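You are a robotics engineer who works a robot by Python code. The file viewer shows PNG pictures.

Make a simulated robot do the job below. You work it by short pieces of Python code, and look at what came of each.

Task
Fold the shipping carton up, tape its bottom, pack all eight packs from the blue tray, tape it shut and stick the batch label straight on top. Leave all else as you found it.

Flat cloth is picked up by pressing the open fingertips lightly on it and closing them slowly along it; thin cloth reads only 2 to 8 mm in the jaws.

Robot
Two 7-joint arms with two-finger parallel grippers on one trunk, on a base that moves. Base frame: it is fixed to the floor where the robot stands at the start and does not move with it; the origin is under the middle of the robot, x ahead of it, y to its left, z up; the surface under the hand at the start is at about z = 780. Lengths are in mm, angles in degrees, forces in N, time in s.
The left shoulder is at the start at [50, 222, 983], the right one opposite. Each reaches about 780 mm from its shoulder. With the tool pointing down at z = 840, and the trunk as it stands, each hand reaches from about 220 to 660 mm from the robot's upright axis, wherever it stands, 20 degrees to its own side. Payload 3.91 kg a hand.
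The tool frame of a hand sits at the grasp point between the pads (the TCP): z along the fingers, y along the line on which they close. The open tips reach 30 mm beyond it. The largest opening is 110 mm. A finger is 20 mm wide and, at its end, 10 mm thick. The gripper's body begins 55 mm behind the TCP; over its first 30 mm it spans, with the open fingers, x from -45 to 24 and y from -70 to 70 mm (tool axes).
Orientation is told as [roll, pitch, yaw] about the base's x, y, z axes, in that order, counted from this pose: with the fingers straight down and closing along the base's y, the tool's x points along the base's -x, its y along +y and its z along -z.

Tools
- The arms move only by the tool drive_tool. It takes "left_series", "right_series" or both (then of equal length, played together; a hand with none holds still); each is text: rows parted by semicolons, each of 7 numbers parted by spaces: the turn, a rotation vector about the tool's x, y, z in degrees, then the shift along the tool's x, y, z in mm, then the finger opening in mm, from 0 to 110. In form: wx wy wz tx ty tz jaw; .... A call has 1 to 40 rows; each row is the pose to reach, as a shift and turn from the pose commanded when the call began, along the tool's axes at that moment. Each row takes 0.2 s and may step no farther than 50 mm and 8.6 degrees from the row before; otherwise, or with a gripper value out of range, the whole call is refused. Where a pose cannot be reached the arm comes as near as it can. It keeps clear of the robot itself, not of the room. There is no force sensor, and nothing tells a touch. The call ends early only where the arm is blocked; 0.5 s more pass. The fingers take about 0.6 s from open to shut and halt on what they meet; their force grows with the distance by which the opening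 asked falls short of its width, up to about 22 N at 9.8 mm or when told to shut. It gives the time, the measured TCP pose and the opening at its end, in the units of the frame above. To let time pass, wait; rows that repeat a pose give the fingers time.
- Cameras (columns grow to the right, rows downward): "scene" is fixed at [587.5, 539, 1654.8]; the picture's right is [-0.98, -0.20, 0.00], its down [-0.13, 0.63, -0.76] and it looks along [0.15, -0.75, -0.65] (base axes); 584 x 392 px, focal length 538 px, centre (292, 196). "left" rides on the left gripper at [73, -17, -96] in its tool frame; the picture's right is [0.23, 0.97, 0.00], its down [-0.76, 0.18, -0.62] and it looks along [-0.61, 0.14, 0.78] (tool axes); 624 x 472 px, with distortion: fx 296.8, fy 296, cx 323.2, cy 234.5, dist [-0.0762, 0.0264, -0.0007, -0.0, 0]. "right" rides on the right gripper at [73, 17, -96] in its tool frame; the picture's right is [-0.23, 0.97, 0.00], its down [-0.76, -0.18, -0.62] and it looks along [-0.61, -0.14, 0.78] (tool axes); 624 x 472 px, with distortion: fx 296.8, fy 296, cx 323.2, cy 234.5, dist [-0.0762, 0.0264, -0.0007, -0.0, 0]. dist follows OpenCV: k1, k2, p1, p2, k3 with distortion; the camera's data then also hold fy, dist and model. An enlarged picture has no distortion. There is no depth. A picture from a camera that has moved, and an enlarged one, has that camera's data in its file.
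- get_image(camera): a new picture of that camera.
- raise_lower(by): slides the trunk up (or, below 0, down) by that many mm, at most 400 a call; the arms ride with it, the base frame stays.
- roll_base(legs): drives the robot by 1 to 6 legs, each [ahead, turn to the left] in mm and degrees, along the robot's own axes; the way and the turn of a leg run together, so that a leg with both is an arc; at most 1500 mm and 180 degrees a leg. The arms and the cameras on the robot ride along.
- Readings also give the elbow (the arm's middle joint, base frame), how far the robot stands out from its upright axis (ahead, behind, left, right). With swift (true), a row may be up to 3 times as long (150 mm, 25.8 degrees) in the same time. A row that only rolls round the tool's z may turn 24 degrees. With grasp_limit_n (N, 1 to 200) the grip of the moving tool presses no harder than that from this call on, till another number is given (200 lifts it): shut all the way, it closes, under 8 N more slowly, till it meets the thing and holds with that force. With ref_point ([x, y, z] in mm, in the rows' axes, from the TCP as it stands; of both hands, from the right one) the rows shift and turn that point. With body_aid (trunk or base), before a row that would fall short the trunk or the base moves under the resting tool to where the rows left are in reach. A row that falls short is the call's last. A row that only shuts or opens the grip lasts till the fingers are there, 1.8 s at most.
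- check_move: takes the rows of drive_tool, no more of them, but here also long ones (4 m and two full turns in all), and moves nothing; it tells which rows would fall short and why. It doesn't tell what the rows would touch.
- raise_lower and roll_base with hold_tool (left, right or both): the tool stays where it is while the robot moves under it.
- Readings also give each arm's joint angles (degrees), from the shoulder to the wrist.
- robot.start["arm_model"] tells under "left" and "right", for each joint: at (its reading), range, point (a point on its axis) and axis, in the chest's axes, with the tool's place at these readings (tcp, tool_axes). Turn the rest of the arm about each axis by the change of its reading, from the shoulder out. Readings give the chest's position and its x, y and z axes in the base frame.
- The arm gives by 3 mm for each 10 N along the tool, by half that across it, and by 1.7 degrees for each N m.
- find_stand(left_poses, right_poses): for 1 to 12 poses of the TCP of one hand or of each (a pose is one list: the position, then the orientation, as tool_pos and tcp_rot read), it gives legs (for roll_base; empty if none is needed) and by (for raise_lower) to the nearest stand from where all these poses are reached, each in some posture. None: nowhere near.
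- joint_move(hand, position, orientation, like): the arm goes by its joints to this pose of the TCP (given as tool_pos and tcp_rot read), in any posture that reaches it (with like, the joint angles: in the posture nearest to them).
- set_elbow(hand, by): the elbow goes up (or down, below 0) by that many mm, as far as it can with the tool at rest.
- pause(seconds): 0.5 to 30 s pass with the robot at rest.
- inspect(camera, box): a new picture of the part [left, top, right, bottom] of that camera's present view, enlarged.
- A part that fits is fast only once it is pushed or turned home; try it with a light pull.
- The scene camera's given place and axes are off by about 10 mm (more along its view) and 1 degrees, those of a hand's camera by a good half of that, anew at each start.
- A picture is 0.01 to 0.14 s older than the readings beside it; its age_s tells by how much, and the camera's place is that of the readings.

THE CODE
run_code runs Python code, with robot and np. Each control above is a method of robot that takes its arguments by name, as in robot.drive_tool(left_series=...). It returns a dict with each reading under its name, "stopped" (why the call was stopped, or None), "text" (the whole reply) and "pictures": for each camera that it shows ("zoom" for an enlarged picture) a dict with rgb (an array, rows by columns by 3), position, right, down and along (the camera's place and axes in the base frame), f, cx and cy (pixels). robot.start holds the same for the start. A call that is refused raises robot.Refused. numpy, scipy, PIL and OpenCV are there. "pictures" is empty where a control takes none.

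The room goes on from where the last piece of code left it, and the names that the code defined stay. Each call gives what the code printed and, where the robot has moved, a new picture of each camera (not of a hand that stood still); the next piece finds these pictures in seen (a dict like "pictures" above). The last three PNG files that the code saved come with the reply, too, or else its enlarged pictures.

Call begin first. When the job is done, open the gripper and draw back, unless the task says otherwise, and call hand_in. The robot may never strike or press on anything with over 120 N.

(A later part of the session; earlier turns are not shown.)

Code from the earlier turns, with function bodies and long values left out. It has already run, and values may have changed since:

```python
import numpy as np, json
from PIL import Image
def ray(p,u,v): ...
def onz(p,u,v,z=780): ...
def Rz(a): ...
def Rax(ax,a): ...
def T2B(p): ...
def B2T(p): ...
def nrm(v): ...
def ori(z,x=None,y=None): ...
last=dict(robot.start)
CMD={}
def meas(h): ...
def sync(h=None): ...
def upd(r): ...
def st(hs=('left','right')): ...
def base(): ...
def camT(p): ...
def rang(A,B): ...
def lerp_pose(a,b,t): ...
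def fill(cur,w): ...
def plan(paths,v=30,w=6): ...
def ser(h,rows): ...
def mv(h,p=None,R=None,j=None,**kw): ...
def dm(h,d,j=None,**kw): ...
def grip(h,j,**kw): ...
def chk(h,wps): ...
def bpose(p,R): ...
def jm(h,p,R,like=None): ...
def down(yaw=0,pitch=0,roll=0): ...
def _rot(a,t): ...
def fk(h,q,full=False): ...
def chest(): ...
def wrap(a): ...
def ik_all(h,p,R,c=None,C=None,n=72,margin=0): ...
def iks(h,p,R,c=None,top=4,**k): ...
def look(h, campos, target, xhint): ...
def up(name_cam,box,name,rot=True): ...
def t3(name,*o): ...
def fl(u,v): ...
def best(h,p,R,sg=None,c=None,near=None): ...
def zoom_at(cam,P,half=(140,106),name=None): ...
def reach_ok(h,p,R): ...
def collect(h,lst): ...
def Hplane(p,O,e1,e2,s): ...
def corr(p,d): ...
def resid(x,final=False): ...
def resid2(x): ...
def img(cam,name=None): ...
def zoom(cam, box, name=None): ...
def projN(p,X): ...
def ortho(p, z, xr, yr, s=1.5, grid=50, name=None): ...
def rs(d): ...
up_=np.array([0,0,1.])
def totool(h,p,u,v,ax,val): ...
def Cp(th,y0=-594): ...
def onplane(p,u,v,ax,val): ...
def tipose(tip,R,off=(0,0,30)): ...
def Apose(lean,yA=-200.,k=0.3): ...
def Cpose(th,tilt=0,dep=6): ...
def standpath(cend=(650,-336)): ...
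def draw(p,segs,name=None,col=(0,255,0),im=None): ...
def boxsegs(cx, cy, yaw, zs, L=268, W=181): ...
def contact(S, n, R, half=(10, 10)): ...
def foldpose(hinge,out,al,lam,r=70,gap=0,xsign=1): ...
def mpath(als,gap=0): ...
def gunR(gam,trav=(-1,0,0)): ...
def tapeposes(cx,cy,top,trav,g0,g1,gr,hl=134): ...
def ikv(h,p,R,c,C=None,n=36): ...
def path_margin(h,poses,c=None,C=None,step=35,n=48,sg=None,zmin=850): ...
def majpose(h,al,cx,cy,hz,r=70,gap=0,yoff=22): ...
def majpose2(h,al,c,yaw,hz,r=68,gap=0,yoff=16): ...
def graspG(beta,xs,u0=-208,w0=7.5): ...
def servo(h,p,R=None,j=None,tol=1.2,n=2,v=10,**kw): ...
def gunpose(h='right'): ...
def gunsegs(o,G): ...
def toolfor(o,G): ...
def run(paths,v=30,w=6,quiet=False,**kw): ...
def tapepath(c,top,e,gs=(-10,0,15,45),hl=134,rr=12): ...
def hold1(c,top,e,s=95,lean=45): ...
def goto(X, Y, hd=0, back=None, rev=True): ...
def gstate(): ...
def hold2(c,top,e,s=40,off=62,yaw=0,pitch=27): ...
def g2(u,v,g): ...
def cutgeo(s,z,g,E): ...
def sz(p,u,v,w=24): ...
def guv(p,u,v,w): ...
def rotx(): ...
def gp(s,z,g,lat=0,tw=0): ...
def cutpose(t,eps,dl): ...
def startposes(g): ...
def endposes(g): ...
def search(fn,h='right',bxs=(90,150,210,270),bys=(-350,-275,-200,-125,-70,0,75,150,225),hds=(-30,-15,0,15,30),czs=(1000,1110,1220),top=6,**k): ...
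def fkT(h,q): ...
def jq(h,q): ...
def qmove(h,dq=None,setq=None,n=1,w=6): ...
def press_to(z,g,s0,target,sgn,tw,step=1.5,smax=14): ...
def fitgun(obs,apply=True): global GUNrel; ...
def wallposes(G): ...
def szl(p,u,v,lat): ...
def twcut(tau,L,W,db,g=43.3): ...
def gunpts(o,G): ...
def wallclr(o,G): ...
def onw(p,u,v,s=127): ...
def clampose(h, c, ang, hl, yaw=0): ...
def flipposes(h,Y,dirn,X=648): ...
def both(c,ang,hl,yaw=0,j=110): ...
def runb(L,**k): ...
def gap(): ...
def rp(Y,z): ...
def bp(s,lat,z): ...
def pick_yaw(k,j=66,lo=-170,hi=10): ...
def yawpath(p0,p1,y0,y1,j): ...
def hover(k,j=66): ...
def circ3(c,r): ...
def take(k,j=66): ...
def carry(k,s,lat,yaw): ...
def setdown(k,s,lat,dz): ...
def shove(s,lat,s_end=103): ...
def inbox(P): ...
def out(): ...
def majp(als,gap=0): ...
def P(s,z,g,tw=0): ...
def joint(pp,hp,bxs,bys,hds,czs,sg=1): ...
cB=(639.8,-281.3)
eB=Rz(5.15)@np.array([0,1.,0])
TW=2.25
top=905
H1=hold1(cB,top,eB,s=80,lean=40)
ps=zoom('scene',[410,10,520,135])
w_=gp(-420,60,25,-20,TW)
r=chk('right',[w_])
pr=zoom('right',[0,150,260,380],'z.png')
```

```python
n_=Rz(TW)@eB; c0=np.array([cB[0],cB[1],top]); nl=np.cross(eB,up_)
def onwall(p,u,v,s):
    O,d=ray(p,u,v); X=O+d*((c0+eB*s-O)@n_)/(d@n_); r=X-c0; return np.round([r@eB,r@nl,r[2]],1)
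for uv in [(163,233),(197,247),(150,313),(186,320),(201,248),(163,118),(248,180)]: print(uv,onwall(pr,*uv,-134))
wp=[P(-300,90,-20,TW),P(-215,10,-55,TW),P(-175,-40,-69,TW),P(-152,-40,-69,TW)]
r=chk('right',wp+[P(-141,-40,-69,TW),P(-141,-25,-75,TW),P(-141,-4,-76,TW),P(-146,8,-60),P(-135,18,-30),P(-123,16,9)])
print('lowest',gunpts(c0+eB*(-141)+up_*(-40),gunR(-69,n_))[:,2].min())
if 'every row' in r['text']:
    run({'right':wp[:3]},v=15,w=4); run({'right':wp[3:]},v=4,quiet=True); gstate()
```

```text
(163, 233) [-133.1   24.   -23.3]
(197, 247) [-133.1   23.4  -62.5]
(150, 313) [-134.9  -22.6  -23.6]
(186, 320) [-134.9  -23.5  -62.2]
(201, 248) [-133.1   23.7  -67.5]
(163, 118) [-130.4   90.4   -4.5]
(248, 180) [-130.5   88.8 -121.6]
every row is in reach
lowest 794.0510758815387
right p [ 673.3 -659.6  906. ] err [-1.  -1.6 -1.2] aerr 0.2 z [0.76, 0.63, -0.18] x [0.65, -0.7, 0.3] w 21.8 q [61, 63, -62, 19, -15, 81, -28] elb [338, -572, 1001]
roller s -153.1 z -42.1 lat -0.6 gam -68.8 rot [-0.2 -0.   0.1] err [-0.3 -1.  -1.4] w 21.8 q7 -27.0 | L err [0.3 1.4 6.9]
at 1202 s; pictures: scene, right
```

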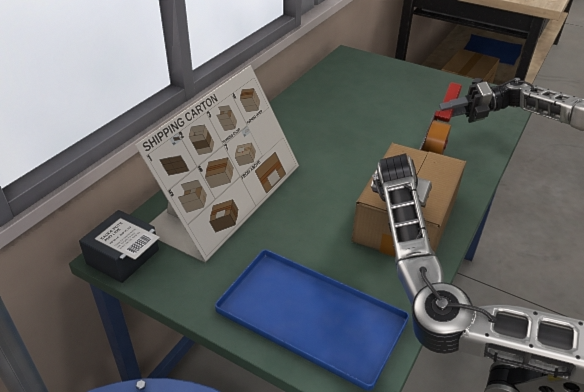

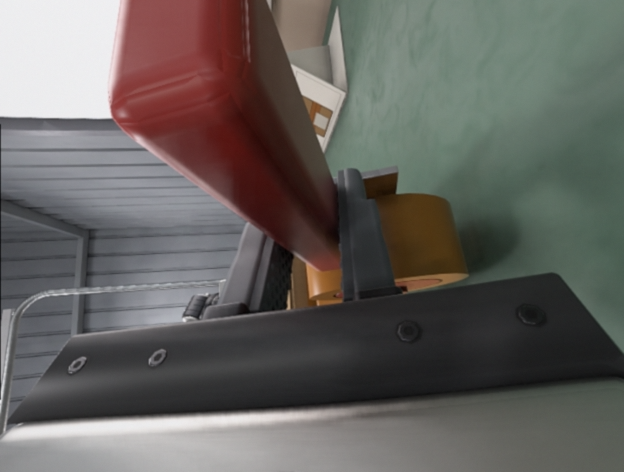

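```python
for s in (-147,-144,-142,-140.5):
    run({'right':[P(s,-40,-69,TW)]},v=2,quiet=True); gstate()
    if last['right_width']>22.2: break
for z,g in [(-34,-71),(-28,-73),(-22,-74),(-16,-75),(-11,-75),(-7,-75)]:
    run({'right':[P(-140.5,z,g,TW)]},v=3,w=1.5,quiet=True); gstate()
    if last['right_width']>22.4 or abs(rotx())>1.5: break
```

```text
roller s -147.3 z -42.0 lat -0.2 gam -68.8 rot [-0.2  0.1  0.1] err [ 0.4 -0.2 -1.3] w 21.8 q7 -27.1 | L err [0.3 1.4 6.9]
roller s -146.7 z -41.9 lat 0.1 gam -68.7 rot [-0.3 -0.   0. ] err [ 0.5 -2.4 -0.7] w 21.8 q7 -27.2 | L err [0.3 1.4 6.9]
roller s -146.4 z -42.6 lat -0.0 gam -68.4 rot [-0.5 -0.1 -0.3] err [-0.7 -4.1 -0.6] w 21.8 q7 -27.4 | L err [0.3 1.4 6.9]
roller s -144.9 z -42.5 lat -0.6 gam -68.3 rot [-0.7 -0.1 -0.4] err [-1.7 -4.1 -0. ] w 21.8 q7 -27.4 | L err [0.3 1.4 7. ]
roller s -145.4 z -38.5 lat 0.2 gam -70.1 rot [-0.9 -0.1 -0.5] err [-1.2 -4.5 -1.4] w 21.9 q7 -26.8 | L err [0.2 1.6 7. ]
roller s -146.3 z -32.1 lat -1.5 gam -72.2 rot [-0.9  0.2  0.1] err [-0.7 -5.5 -1.1] w 21.9 q7 -25.7 | L err [0.2 1.6 7. ]
roller s -144.9 z -26.4 lat -0.8 gam -73.1 rot [-0.9 -0.  -0.3] err [-1.3 -4.2 -1.3] w 21.9 q7 -25.2 | L err [0.2 1.6 7. ]
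roller s -144.9 z -18.6 lat -1.1 gam -74.3 rot [-0.7  0.1 -0.1] err [-1.  -4.2  0. ] w 22.2 q7 -24.1 | L err [0.2 1.6 7. ]
roller s -145.5 z -15.7 lat -1.1 gam -74.2 rot [-0.8  0.2 -0.2] err [-1.4 -4.9 -1.9] w 22.2 q7 -23.4 | L err [0.2 1.7 7. ]
roller s -145.8 z -10.8 lat -0.8 gam -74.2 rot [-0.9  0.3 -0.3] err [-1.2 -5.1 -0.8] w 22.2 q7 -22.9 | L err [0.2 1.7 7. ]
at 1209 s; pictures: scene, right
```

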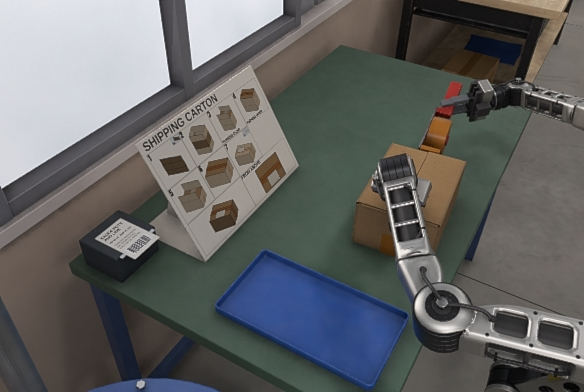

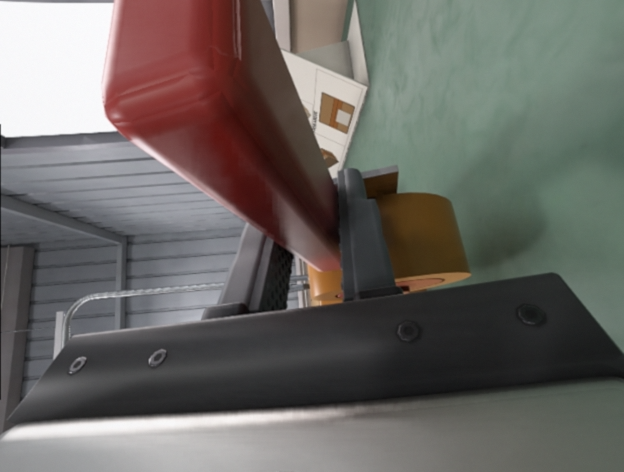

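```python
for z in (-4,-1.5):
    run({'right':[P(-140.5,z,-75,TW)]},v=2,w=1.5,quiet=True); gstate()
    if last['right_width']>22.5 or abs(rotx())>1.3: break
run({'right':[P(-150,-3,-72,TW),P(-156,20,-55,TW)]},v=3,w=2,quiet=True); gstate()
ps=zoom('scene',[405,110,475,175],'z2.png')
pl=zoom('left',[230,190,380,300],'z.png')
```

```text
roller s -145.4 z -9.1 lat -0.2 gam -74.2 rot [-0.9  0.3 -0.3] err [-0.6 -4.7 -2.1] w 22.2 q7 -22.6 | L err [0.2 1.7 7. ]
roller s -145.5 z -5.4 lat -0.5 gam -74.3 rot [-0.7  0.2 -0.2] err [-0.8 -4.9 -1.4] w 22.2 q7 -22.2 | L err [0.2 1.7 7. ]
roller s -157.2 z 18.9 lat -1.8 gam -54.8 rot [-0.1 -0.   0.1] err [-1.6 -1.1 -0.6] w 22.0 q7 -13.4 | L err [0.1 1.8 6.9]
at 1217 s; pictures: scene, right, z2.png, z.png
```

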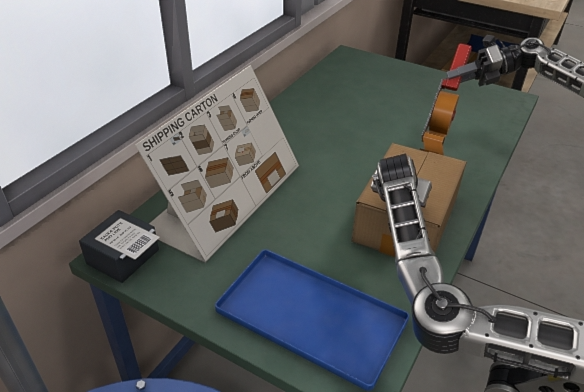

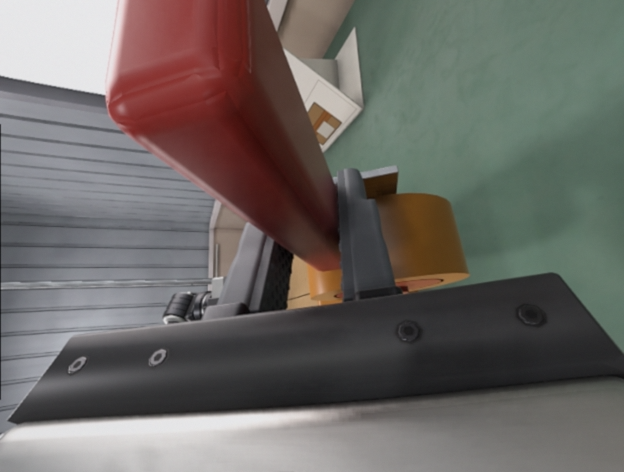

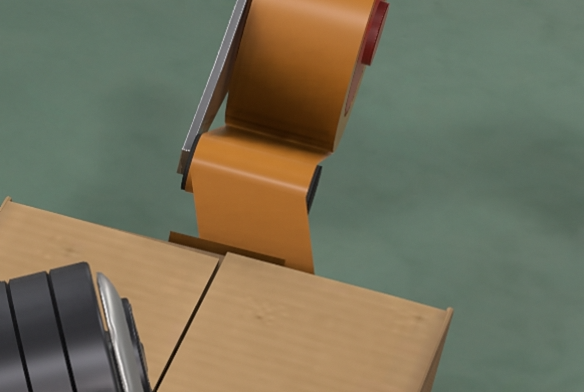

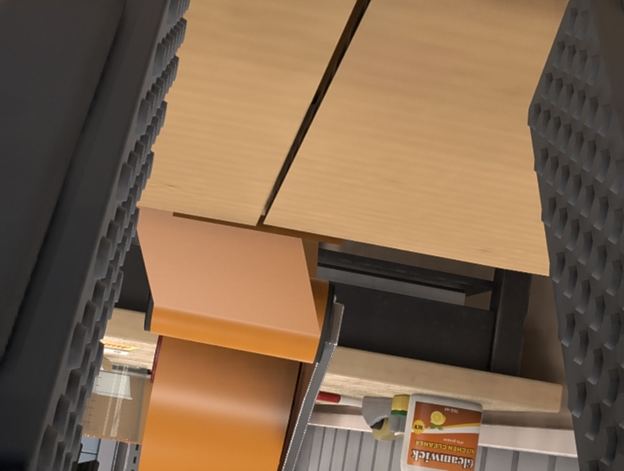

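```python
for uv in [(225,254),(157,390)]:
    r=onz(ps,*uv,905)-c0; print('seam',r@eB,r@nl)
for uv in [(262,224),(366,0)]:
    r=onz(pl,*uv,905)-c0; print('seam L',r@eB,r@nl)
print(onwall(ps,170,232,-135),onwall(ps,285,260,-135))
draw(ps,gunsegs(*gunpose()),'z2.png'); draw(pl,gunsegs(*gunpose()),'z.png');
```

```text
seam -121.34104376134243 -1.2420638315258576
seam -18.436545067532236 -1.4313145157048714
seam L -119.21323412245852 1.003165563794054
seam L 67.66581975849995 1.144170115490133
[-134.    24.6   -5. ] [-135.9  -23.5   -5.1]
at 1217 s; pictures: z2.png, z.png
```

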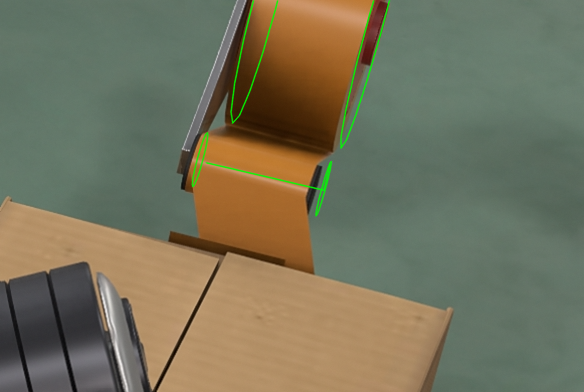

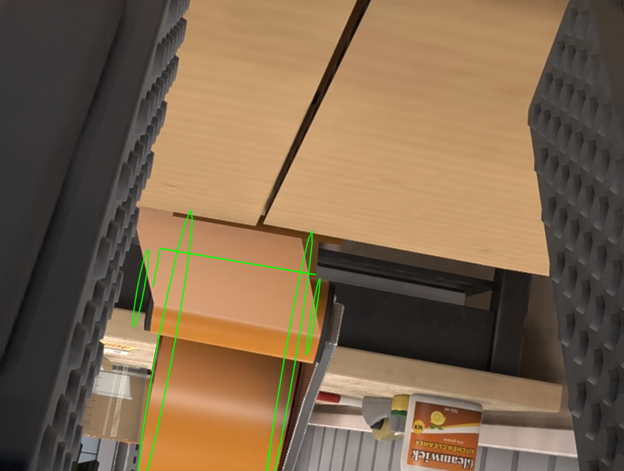

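```python
run({'right':[P(-142,22,-32,1),P(-128,20,-5),P(-121,18,9)]},v=5,w=3,quiet=True); gstate()
for z in (13,10,8,6.5):
    run({'right':[P(-121,z,9)]},v=2,quiet=True); gstate()
run({'right':[P(-124,6.5,9)]},v=2,quiet=True); gstate()
for s in (-105,-85,-60):
    run({'right':[P(s,6.5,9)]},v=4,quiet=True); gstate()
ps=zoom('scene',[385,90,485,190],'z2.png')
```

```text
roller s -121.5 z 17.3 lat -0.5 gam 8.9 rot [0.1 0.1 0. ] err [ 0.  -0.8 -0.6] w 22.0 q7 33.5 | L err [0.1 1.8 6.9]
roller s -122.5 z 11.5 lat -0.2 gam 9.1 rot [-0. -0. -0.] err [-0.1 -1.3 -1.5] w 22.0 q7 33.8 | L err [0.  1.8 6.9]
roller s -121.6 z 11.4 lat 0.9 gam 9.0 rot [ 0.  -0.4 -0. ] err [-0.5 -0.6  1.4] w 22.0 q7 34.0 | L err [0.  1.8 6.9]
roller s -121.7 z 11.3 lat 0.8 gam 9.2 rot [-0.1 -0.5 -0.1] err [-0.8 -0.2  3.3] w 22.0 q7 34.1 | L err [0.  1.8 6.9]
roller s -121.8 z 11.3 lat 1.0 gam 9.1 rot [-0.1 -0.5 -0.2] err [-0.9 -0.5  4.8] w 22.0 q7 34.1 | L err [0.  1.8 6.9]
roller s -123.5 z 11.5 lat 1.2 gam 8.7 rot [ 0.3 -0.4  0.1] err [-0.3 -0.6  5. ] w 22.0 q7 33.8 | L err [0.3 1.4 5.7]
roller s -108.6 z 12.5 lat 1.5 gam 9.6 rot [-0.6 -0.7  0. ] err [-0.8 -1.3  5.9] w 22.0 q7 36.2 | L err [0.3 1.4 5.7]
roller s -89.4 z 12.4 lat 0.3 gam 9.7 rot [-0.6 -0.9 -0.1] err [-2.6 -2.3  5.8] w 22.0 q7 39.2 | L err [0.3 1.4 5.7]
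roller s -64.0 z 12.1 lat 1.2 gam 9.7 rot [-0.6 -0.6 -0.1] err [-0.7 -1.7  5.6] w 22.0 q7 42.3 | L err [0.2 1.4 5.7]
at 1237 s; pictures: scene, right, z2.png
```

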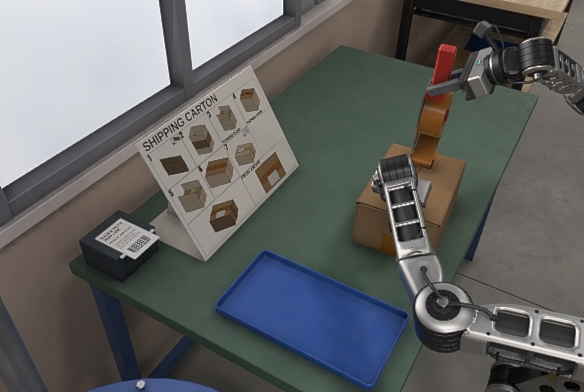

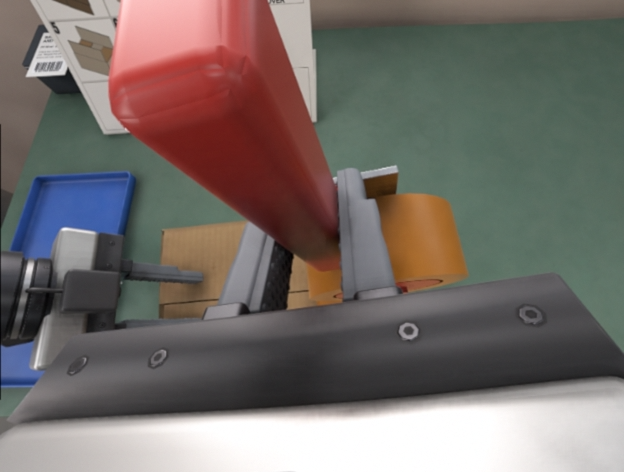

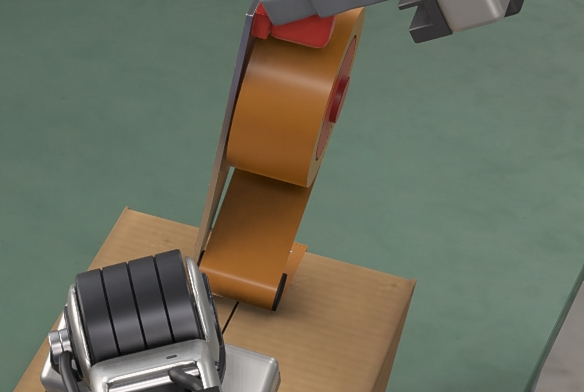

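```python
for s in (-35,-10,15,35):
    run({'right':[P(s,6.5,9)]},v=4,quiet=True); gstate()
run({'right':[P(35,26,9)]},v=4,quiet=True)
ps=zoom('scene',[385,110,485,210],'z2.png')
pl=zoom('left',[230,150,400,300],'z.png')
```

```text
roller s -40.5 z 11.3 lat 0.5 gam 9.6 rot [-0.5 -0.8 -0.1] err [-1.9 -3.6  4.7] w 22.0 q7 45.7 | L err [0.2 1.4 5.7]
roller s -15.7 z 13.5 lat 1.4 gam 9.6 rot [-0.6 -0.8 -0.1] err [-1.1 -3.5  6.9] w 22.0 q7 48.6 | L err [0.2 1.4 5.7]
roller s 10.1 z 12.6 lat 1.8 gam 9.7 rot [-0.6 -0.6 -0.2] err [-0.  -2.5  6.1] w 22.0 q7 51.4 | L err [0.2 1.4 5.7]
roller s 31.4 z 11.9 lat 1.8 gam 9.5 rot [-0.4 -0.5  0. ] err [ 0.1 -2.   5.4] w 22.0 q7 54.1 | L err [0.2 1.4 5.7]
at 1245 s; pictures: scene, right, z2.png, z.png
```

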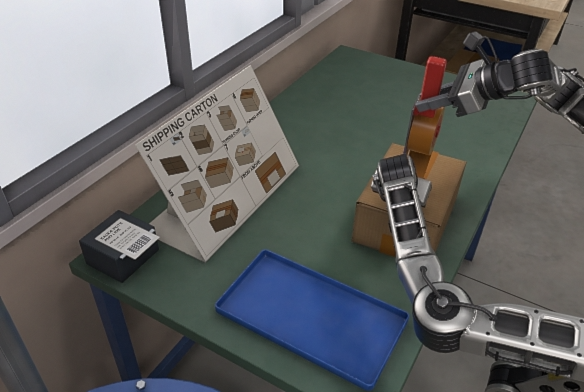

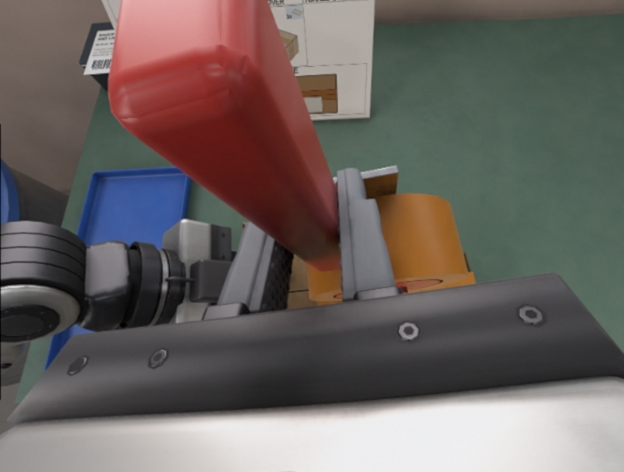

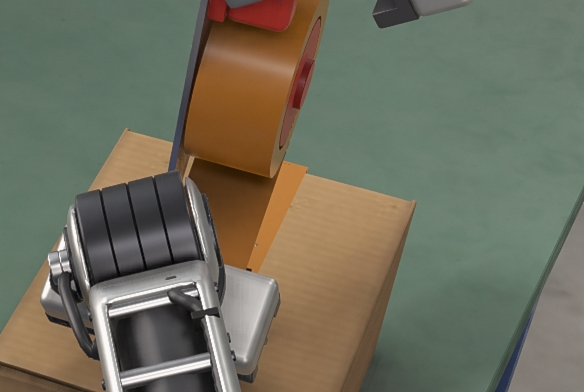

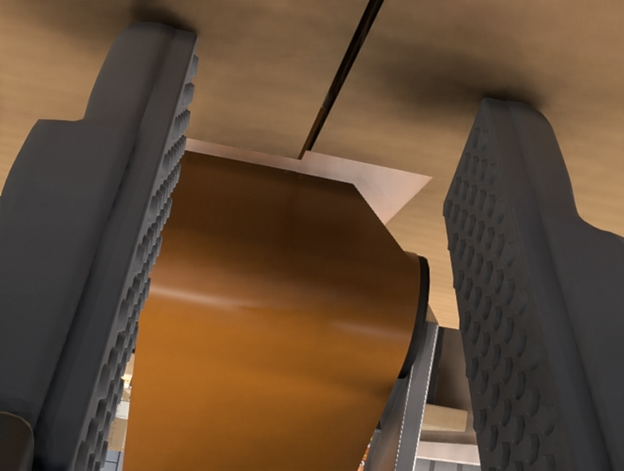

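```python
H3=hold2(cB,top,eB,s=96,off=63,yaw=33,pitch=30)
wp=[(H1[0]+[0,15,40],H1[1],40),(H1[0]+[-30,50,70],Rz(20)@H1[1],30),(H3[0]+[0,10,50],H3[1],20)]
r=chk('left',wp)
if 'every row' in r['text']:
    run({'left':wp},v=12,w=4)
    r=upd(robot.roll_base(legs=[[0,19]],hold_tool='both')); print(r['stopped']); base(); st(); gstate()
```

```text
every row is in reach
left p [ 545.9 -169.   978.1] err [ 0.4  0.2 -0.6] aerr 0.3 z [0.76, -0.41, -0.5] x [-0.44, 0.23, -0.87] w 19.5 q [81, 14, -82, 121, 28, -81, 74] elb [440, 192, 1029]
None
base T [ 120.2 -102.9] hd 22.6 chest [ 120.  -107.1 1075.4] trunk [-317.0, 165.0] out [450.0, 293.0, 293.0, 564.0] t 1252.8
left p [ 546.2 -169.2  978.6] err [ 0.7  0.  -0.1] aerr 0.1 z [0.77, -0.4, -0.5] x [-0.44, 0.23, -0.87] w 19.5 q [81, -4, -84, 106, 30, -69, 66] elb [367, 188, 1030]
right p [ 630.7 -249.1 1136.5] err [ 1.3 -1.1 -1.9] aerr 0.4 z [0.83, 0.01, -0.56] x [0.55, 0.18, 0.82] w 22.0 q [93, 69, -52, 131, -120, 107, 56] elb [469, -496, 1094]
roller s 34.5 z 24.0 lat 0.3 gam 8.8 rot [0.2 0.3 0.2] err [ 1.3 -1.1 -1.9] w 22.0 q7 56.5 | L err [ 0.7  0.  -0.1]
at 1253 s; pictures: scene, left
```

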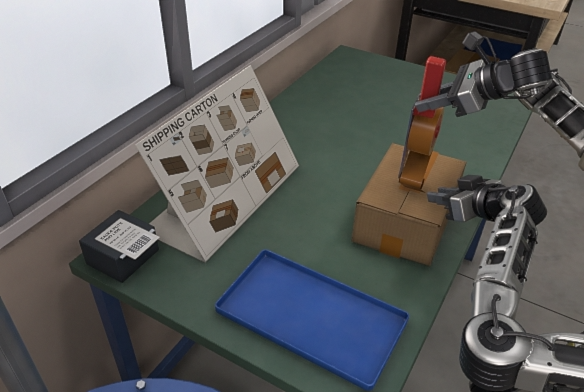

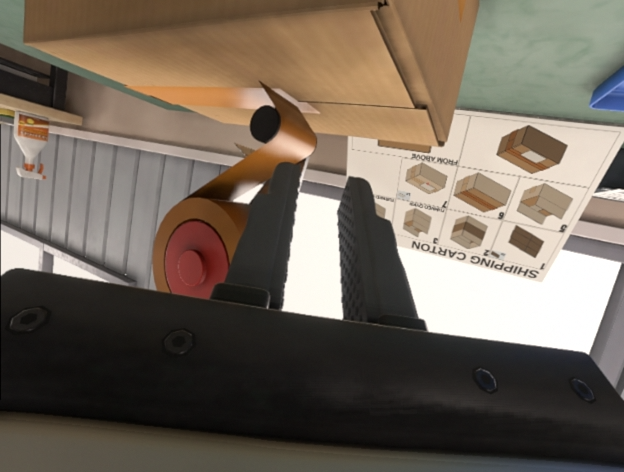

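```python
run({'left':[(H3[0]+[0,0,4],H3[1],20)]},v=8,quiet=True)
run({'left':[(H3[0]+[0,0,-6],H3[1],20)]},v=3)
pB=[P(35,6.5,9),P(125,6.5,9),P(128,20,20),P(142,20,45,1),P(153,4,68,TW),P(153,-10,75,TW),P(139,-12,75,TW),P(139,-42,75,TW)]
chk('right',pB);
```

```text
left p [ 545.6 -180.5  928. ] err [ 0.1 -1.3  5.3] aerr 0.7 z [0.77, -0.41, -0.49] x [-0.43, 0.23, -0.87] w 19.5 q [75, -5, -90, 104, 21, -66, 68] elb [364, 183, 1000]
right hand would fall short: row 6, 7, 8 (row 6: the arm would meet the other arm; short by 41.0 mm and 8.0 degrees; the last pose is in reach with the trunk moved by 50.0 mm; with body_aid the robot looks for a place from which the rows are in reach)
at 1255 s; pictures: scene, left
```

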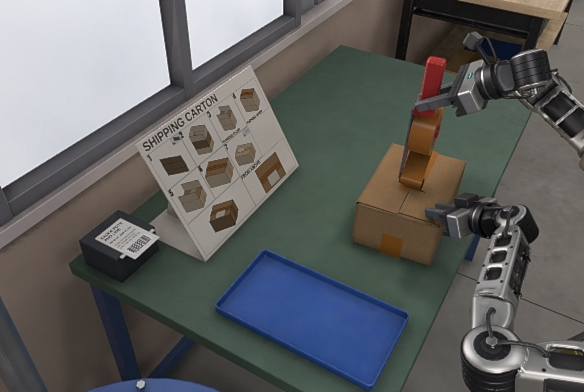

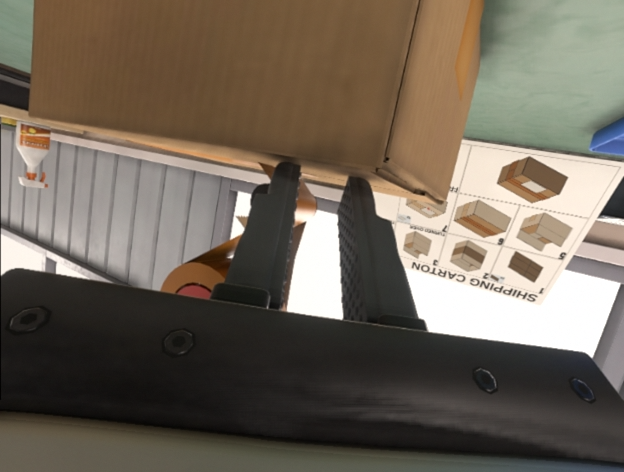

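```python
run({'left':[(H3[0]+[0,0,8],H3[1],20)]},v=4,quiet=True)
r=upd(robot.set_elbow(hand='left',by=-115)); st('left')
run({'left':[(H3[0]+[0,0,-6.5],H3[1],20)]},v=3)
chk('right',pB);
```

```text
left p [ 544.7 -179.   937.4] err [-0.8  0.2  0.7] aerr 0.2 z [0.77, -0.4, -0.5] x [-0.44, 0.23, -0.87] w 19.5 q [50, -10, -70, 104, 12, -75, 40] elb [318, 133, 895]
left p [ 545.4 -179.2  926.6] err [-0.1 -0.   4.4] aerr 1.0 z [0.77, -0.41, -0.48] x [-0.43, 0.23, -0.87] w 19.5 q [49, -10, -71, 104, 10, -73, 40] elb [310, 141, 888]
every row is in reach
at 1259 s; pictures: scene
```

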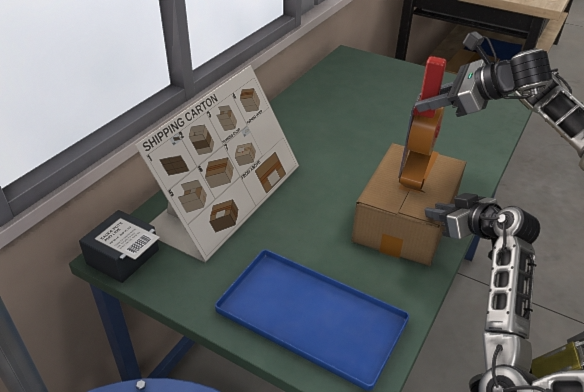

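```python
run({'right':[P(30,14,9)]},v=3,quiet=True); run({'right':[P(30,7,9)]},v=2,quiet=True); gstate()
for s in (55,80,105,120,128):
    run({'right':[P(s,7,9)]},v=4,quiet=True); gstate()
run({'right':[P(128,22,12),P(142,24,35,1)]},v=4,w=3,quiet=True); gstate()
ps=zoom('scene',[350,130,470,250],'z2.png')
pl=zoom('left',[330,80,530,260],'z.png')
```

```text
roller s 29.4 z 11.4 lat -0.0 gam 8.9 rot [ 0.2 -0.5  0.1] err [-1.7 -1.2  4.4] w 22.0 q7 57.3 | L err [-1.5  0.1  6.4]
roller s 51.6 z 12.4 lat 0.7 gam 9.3 rot [-0.3 -0.4 -0. ] err [-0.5 -2.3  5.4] w 22.0 q7 59.8 | L err [-1.5  0.2  6.3]
roller s 77.0 z 12.8 lat 0.6 gam 9.2 rot [-0.1 -0.5  0. ] err [-0.8 -2.4  5.8] w 22.0 q7 64.6 | L err [-1.5  0.1  6.3]
roller s 104.3 z 11.1 lat 0.2 gam 9.2 rot [-0.1 -0.5  0. ] err [-1.4 -0.2  4.1] w 22.0 q7 69.8 | L err [-1.4  0.2  6.3]
roller s 118.0 z 12.3 lat 0.4 gam 9.2 rot [-0.1 -0.5  0.1] err [-1.  -1.5  5.3] w 22.0 q7 73.1 | L err [-1.4  0.2  6.4]
roller s 126.3 z 11.8 lat -0.3 gam 8.9 rot [ 0.1 -0.5  0.1] err [-1.9 -2.1  4.8] w 22.0 q7 74.9 | L err [-1.5  0.   6.4]
roller s 143.0 z 22.8 lat 0.1 gam 34.8 rot [0.2 0.3 0.1] err [ 0.8  0.4 -0.8] w 22.0 q7 76.4 | L err [ 1.3 -0.3  7. ]
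at 1275 s; pictures: scene, right, z2.png, z.png
```

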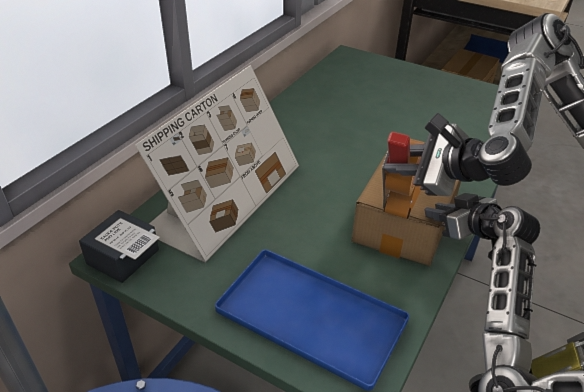

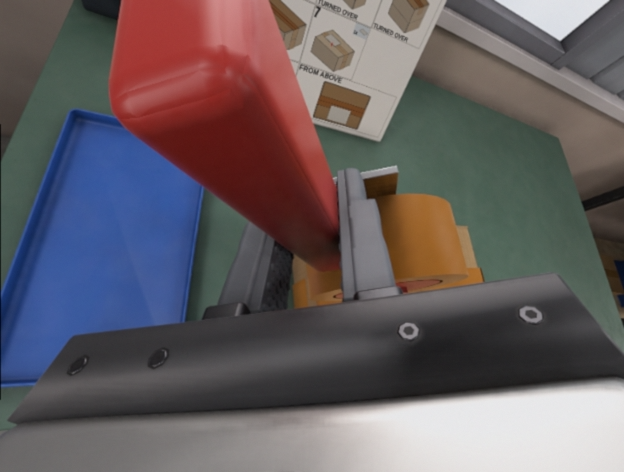

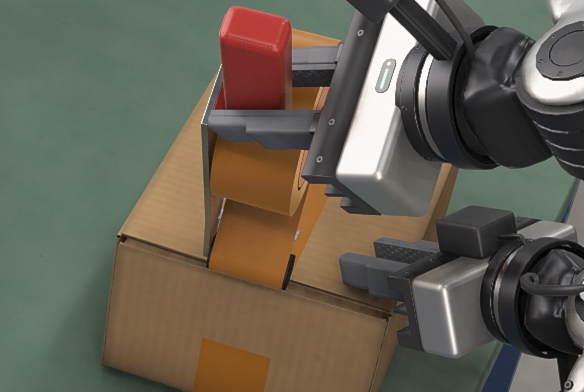

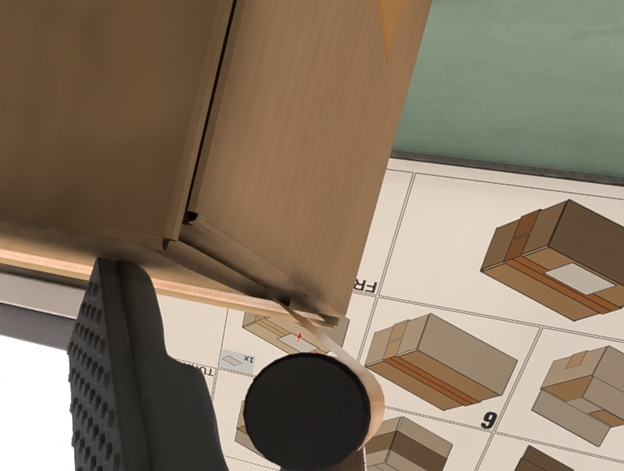

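```python
run({'right':[P(154,12,55,TW),P(155,0,70,TW),P(153,-11,75,TW)]},v=4,w=3,quiet=True); gstate()
SW=press_to(-11,75,151,0.75,-1,TW,step=1.5,smax=18); print(SW)
pl=zoom('left',[380,50,580,230],'z.png')
```

```text
roller s 151.7 z -11.4 lat 0.8 gam 74.7 rot [0.2 0.1 0.4] err [-0.1 -1.8  0.4] w 22.0 q7 60.9 | L err [ 1.3 -0.3  7. ]
149.5:0.24 148.0:0.24 146.5:0.37 145.0:0.64 143.5:0.73 142.0:0.77 
roller s 145.5 z -13.8 lat 0.4 gam 74.2 rot [0.8 0.2 0.4] err [-1.   2.1 -0.2] w 22.0 q7 62.5 | L err [ 1.2 -0.1  7. ]
142.0
at 1289 s; pictures: scene, right, z.png
```

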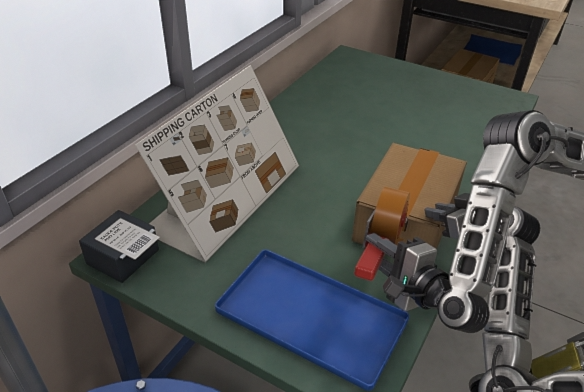

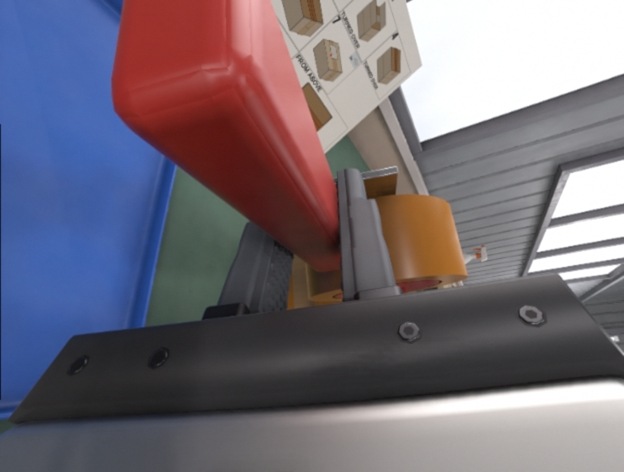

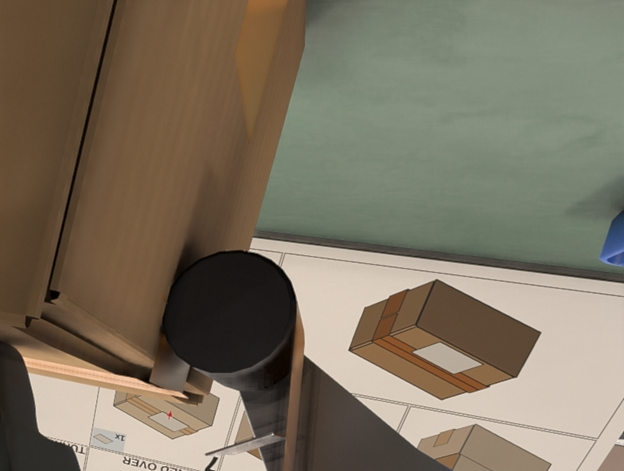

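```python
for z in [-17,-23,-29,-35,-41,-46]:
    run({'right':[P(141,z,75,TW)]},v=3,quiet=True); gstate()
    if last['right_width']>22.5: break
run({'right':[P(160,-48,72,TW)]},v=4,quiet=True); gstate()
pl=zoom('left',[370,30,570,230],'z.png')
ps=zoom('scene',[345,160,455,270],'z2.png')
```

```text
roller s 143.1 z -19.9 lat -0.6 gam 74.2 rot [0.8 0.2 0.3] err [-1.6  0.6 -0.3] w 22.0 q7 63.4 | L err [ 1.2 -0.1  7. ]
roller s 142.6 z -25.3 lat -1.2 gam 74.2 rot [0.8 0.2 0.3] err [-2.1  0.2  0.3] w 22.1 q7 63.9 | L err [ 1.2 -0.   7. ]
roller s 143.1 z -30.8 lat -1.7 gam 74.4 rot [0.6 0.3 0.3] err [-2.5  0.9  0.3] w 22.1 q7 64.2 | L err [ 1.2 -0.1  7. ]
roller s 144.4 z -37.1 lat -0.1 gam 74.3 rot [0.7 0.3 0.3] err [-1.1  2.2  0.3] w 22.1 q7 64.8 | L err [ 1.2 -0.   7. ]
roller s 144.5 z -43.5 lat 0.8 gam 74.3 rot [0.7 0.3 0.3] err [-0.2  2.3 -0.1] w 22.1 q7 65.2 | L err [ 1.2 -0.1  7. ]
roller s 143.6 z -46.8 lat 0.5 gam 74.4 rot [0.6 0.3 0.3] err [-0.3  1.6  1.3] w 22.1 q7 65.5 | L err [ 1.2 -0.1  7. ]
roller s 160.0 z -49.0 lat -0.1 gam 72.0 rot [-0.   0.3  0.1] err [ 0.1 -0.  -0.9] w 22.1 q7 64.6 | L err [ 1.2 -0.4  7. ]
at 1295 s; pictures: scene, right, z.png, z2.png
```

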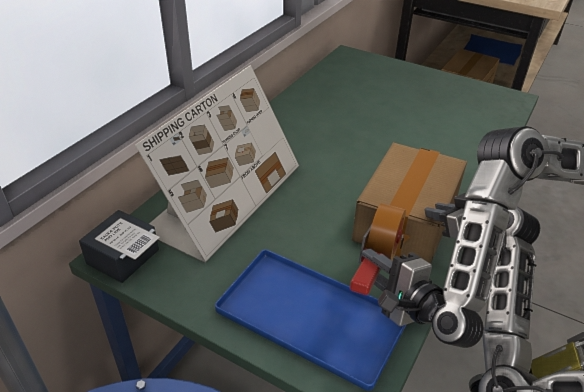

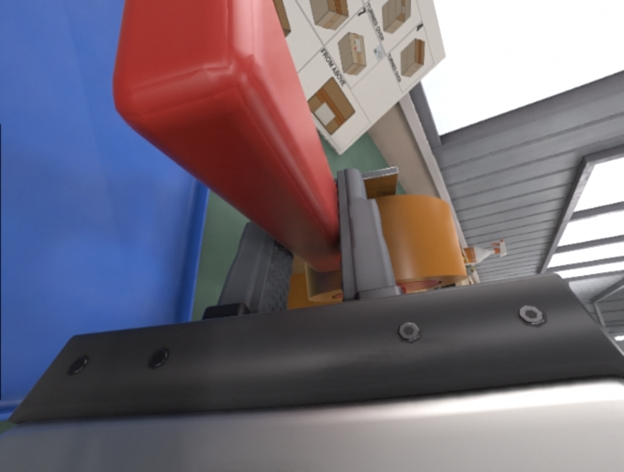

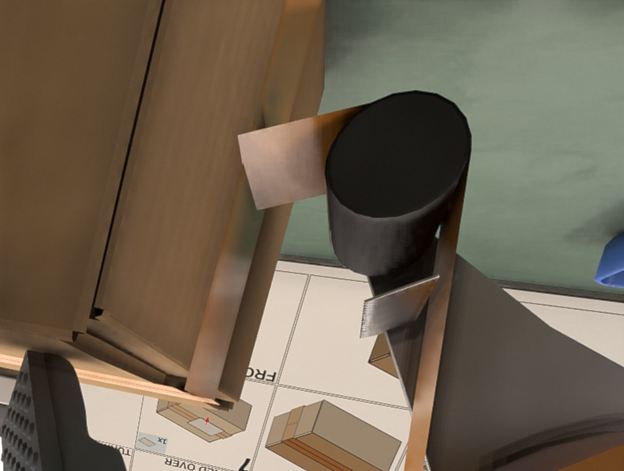

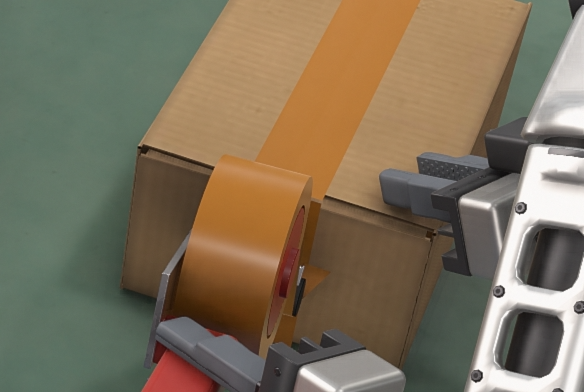

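```python
print('span near',szl(pl,239,134,-36),'far',szl(pl,259,210,12),'top',szl(pl,186,392,-24),'roller',sz(pl,399,153,26))
print(onwall(ps,331,273,133.4), onwall(ps,322,198,133.4))
p0,R0_=CMD['left']
wp=[(p0+[0,0,25],R0_,20),(p0+[-60,35,35],R0_,20),(np.array([465,-50,905.]),Rz(8)@R0_,20),(np.array([490,60,895.]),Rz(0)@R0_,20),(np.array([510,110,895.]),Rz(-8)@R0_,20)]
chk('left',wp); st()
```

```text
span near [132.7 -52.5] far [134.3 -52.6] top [133.6  -0.1] roller [162.2 -53.8]
[131.9 -37.9 -55.9] [132.5 -23.5   0.8]
left hand would fall short: row 4, 5 (row 4: the arm would meet the other arm; short by 51.0 mm and 4.0 degrees; the last pose is in reach with the trunk moved by 50.0 mm; with body_aid the robot looks for a place from which the rows are in reach)
left p [ 546.6 -179.6  929.2] err [ 1.2 -0.4  7. ] aerr 0.9 z [0.77, -0.41, -0.49] x [-0.43, 0.23, -0.87] w 19.7 q [49, -10, -71, 104, 10, -73, 40] elb [316, 139, 887]
right p [594.5  60.  951.1] err [ 0.1 -0.  -0.9] aerr 0.4 z [0.89, -0.41, -0.19] x [0.45, 0.86, 0.26] w 22.1 q [113, -20, -133, 81, -108, 106, 65] elb [445, -86, 1170]
at 1295 s; pictures: scene
```

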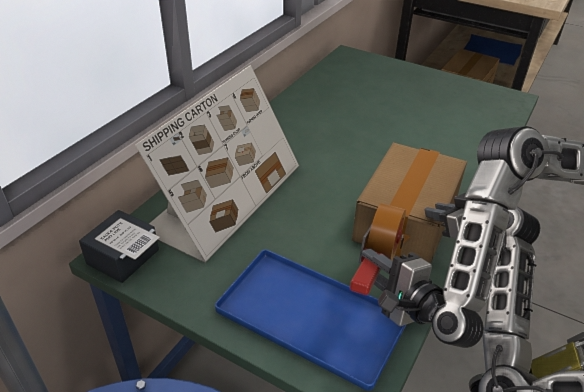

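```python
w_=[P(166,-55,60,TW),P(170,-58,48,TW)]
print(wallclr.__name__)
r=chk('right',w_)
if 'every row' in r['text']: run({'right':w_},v=6,w=3); gstate()
r=chk('left',wp)
if 'every row' in r['text']: run({'left':wp[:1]},v=6,quiet=True); run({'left':wp[1:]},v=18)
NW=Rz(TW)@eB; AN=c0+eB*131.5+nl*(-12)+up_*(-50)
for tau,L,W,db in [(20,30,30,30),(35,42,38,20),(50,48,44,12),(55,48,44,0),(55,48,44,-8)]:
    o,G=twcut(tau,L,W,db); print(tau,L,W,db,'clr %.1f'%wallclr(o,G),'low %.1f'%gunpts(o,G)[:,2].min(),'len %.0f'%np.linalg.norm(o-AN),o)
chk('right',[toolfor(*twcut(*x)) for x in [(20,30,30,30),(35,42,38,20),(50,48,44,12),(55,48,44,0),(55,48,44,-8)]]);
```

```text
wallclr
every row is in reach
right p [ 601.6   15.6 1008.5] err [ 1.1 -0.2 -0.3] aerr 0.2 z [0.88, -0.29, -0.39] x [0.47, 0.69, 0.55] w 22.1 q [124, -2, -123, 100, -109, 101, 81] elb [477, -174, 1232]
roller s 169.3 z -58.0 lat 1.1 gam 48.1 rot [-0.1  0.1  0.2] err [ 1.1 -0.2 -0.3] w 22.1 q7 80.9 | L err [ 1.2 -0.4  7. ]
every row is in reach
left p [508.9 111.2 895.9] err [-1.1  1.2  0.9] aerr 0.3 z [0.7, -0.51, -0.5] x [-0.41, 0.29, -0.87] w 19.5 q [50, 50, -62, 122, 60, -40, 8] elb [150, 379, 950]
20 30 30 30 clr 23.1 low 813.0 len 60 [ 623.4 -100.3  825. ]
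35 42 38 20 clr 14.9 low 801.0 len 65 [ 622.5 -102.2  813. ]
50 48 44 12 clr 15.2 low 795.0 len 69 [ 619.5 -101.4  807. ]
55 48 44 0 clr 9.4 low 795.0 len 66 [ 625.8 -106.9  807. ]
55 48 44 -8 clr 4.8 low 795.0 len 65 [ 632.9 -110.6  807. ]
right hand would fall short: row 3, 4, 5 (row 3: joint 4 at its end (1 is at the shoulder); short by 17.0 mm and 8.0 degrees; the last pose is in reach with the trunk moved by -150.0 mm; with body_aid the robot looks for a place from which the rows are in reach)
at 1304 s; pictures: scene, right, left
```

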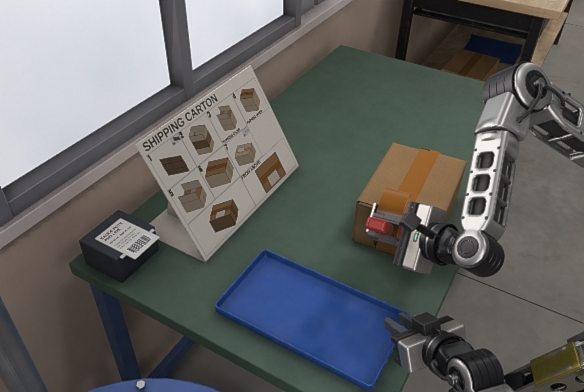

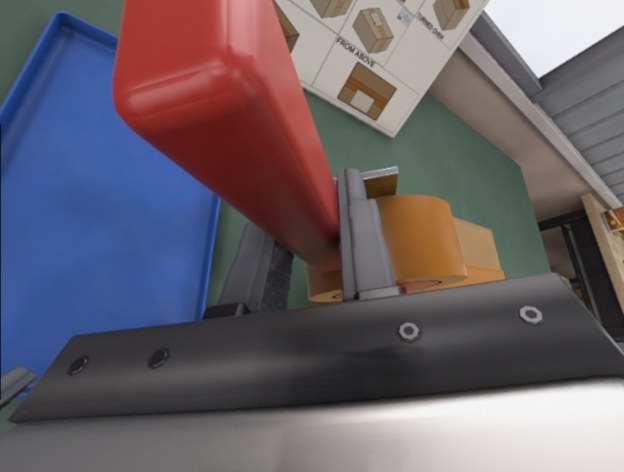

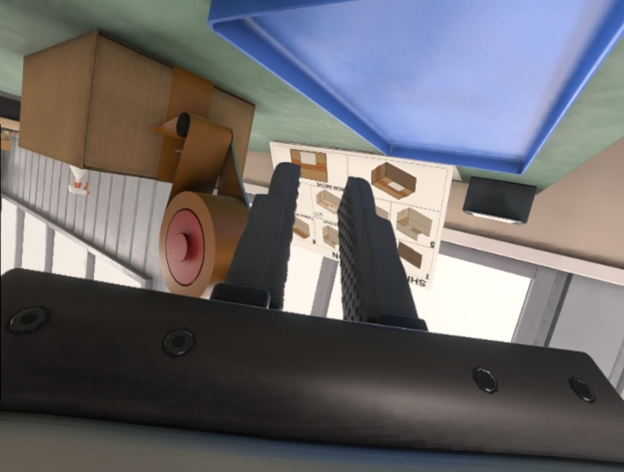

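```python
r=upd(robot.roll_base(legs=[[0,-12]],hold_tool='both')); print(r['stopped']); base(); gstate()
steps=[(20,30,30,30),(35,42,38,20),(50,48,44,12),(55,48,44,0),(55,48,44,-8)]
r=chk('right',[toolfor(*twcut(*x)) for x in steps])
ims=[]
if 'every row' in r['text']:
    for x in steps[:3]:
        run({'right':[toolfor(*twcut(*x))]},v=5,w=2.5,quiet=True)
        ims.append(zoom('left',[110,30,270,190])['rgb'][:, 70:550])
    Image.fromarray(np.hstack(ims)).save('z.png')
```

```text
None
base T [ 119.3 -108.1] hd 10.4 chest [ 120.6 -108.  1075.5] trunk [-318.0, 164.0] out [525.0, 293.0, 561.0, 293.0] t 1306.8
roller s 173.0 z -59.6 lat -1.6 gam 47.7 rot [0.3 0.2 0.1] err [-1.4  2.  -0.9] w 21.8 q7 73.9 | L err [-0.5  1.1  0.6]
every row is in reach
at 1313 s; pictures: scene, right, z.png
```

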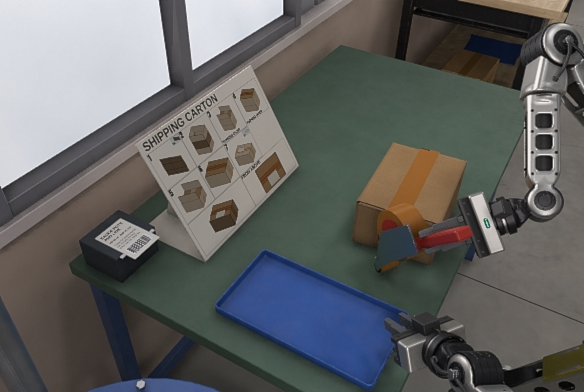

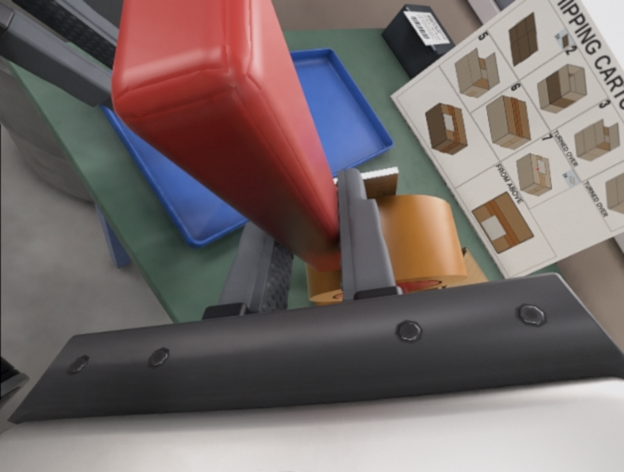

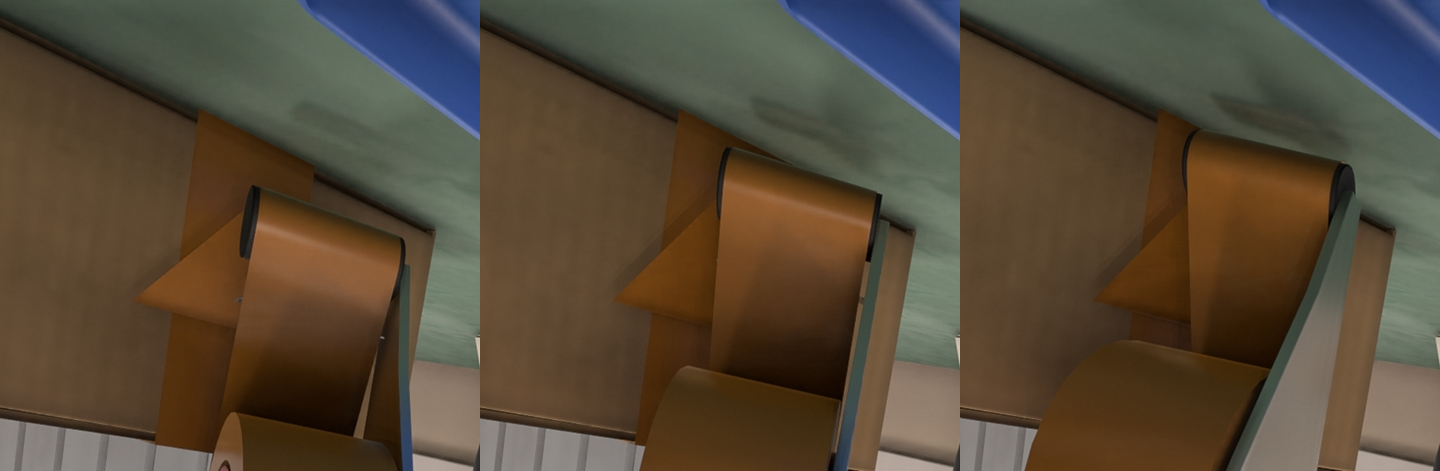

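```python
ims=[]
for x in [(53,48,44,5),(55,48,44,-1),(55,48,44,-8)]:
    run({'right':[toolfor(*twcut(*x))]},v=3,w=2,quiet=True); print(x,rotx(),last['right_width'])
    ims.append(zoom('left',[110,30,270,190])['rgb'][:, 70:550])
Image.fromarray(np.hstack(ims)).save('z.png')
```

```text
(53, 48, 44, 5) 0.18015534898101485 21.8
(55, 48, 44, -1) 0.23654019652580668 21.8
(55, 48, 44, -8) 0.23654019652580588 21.8
at 1317 s; pictures: scene, right, z.png
```

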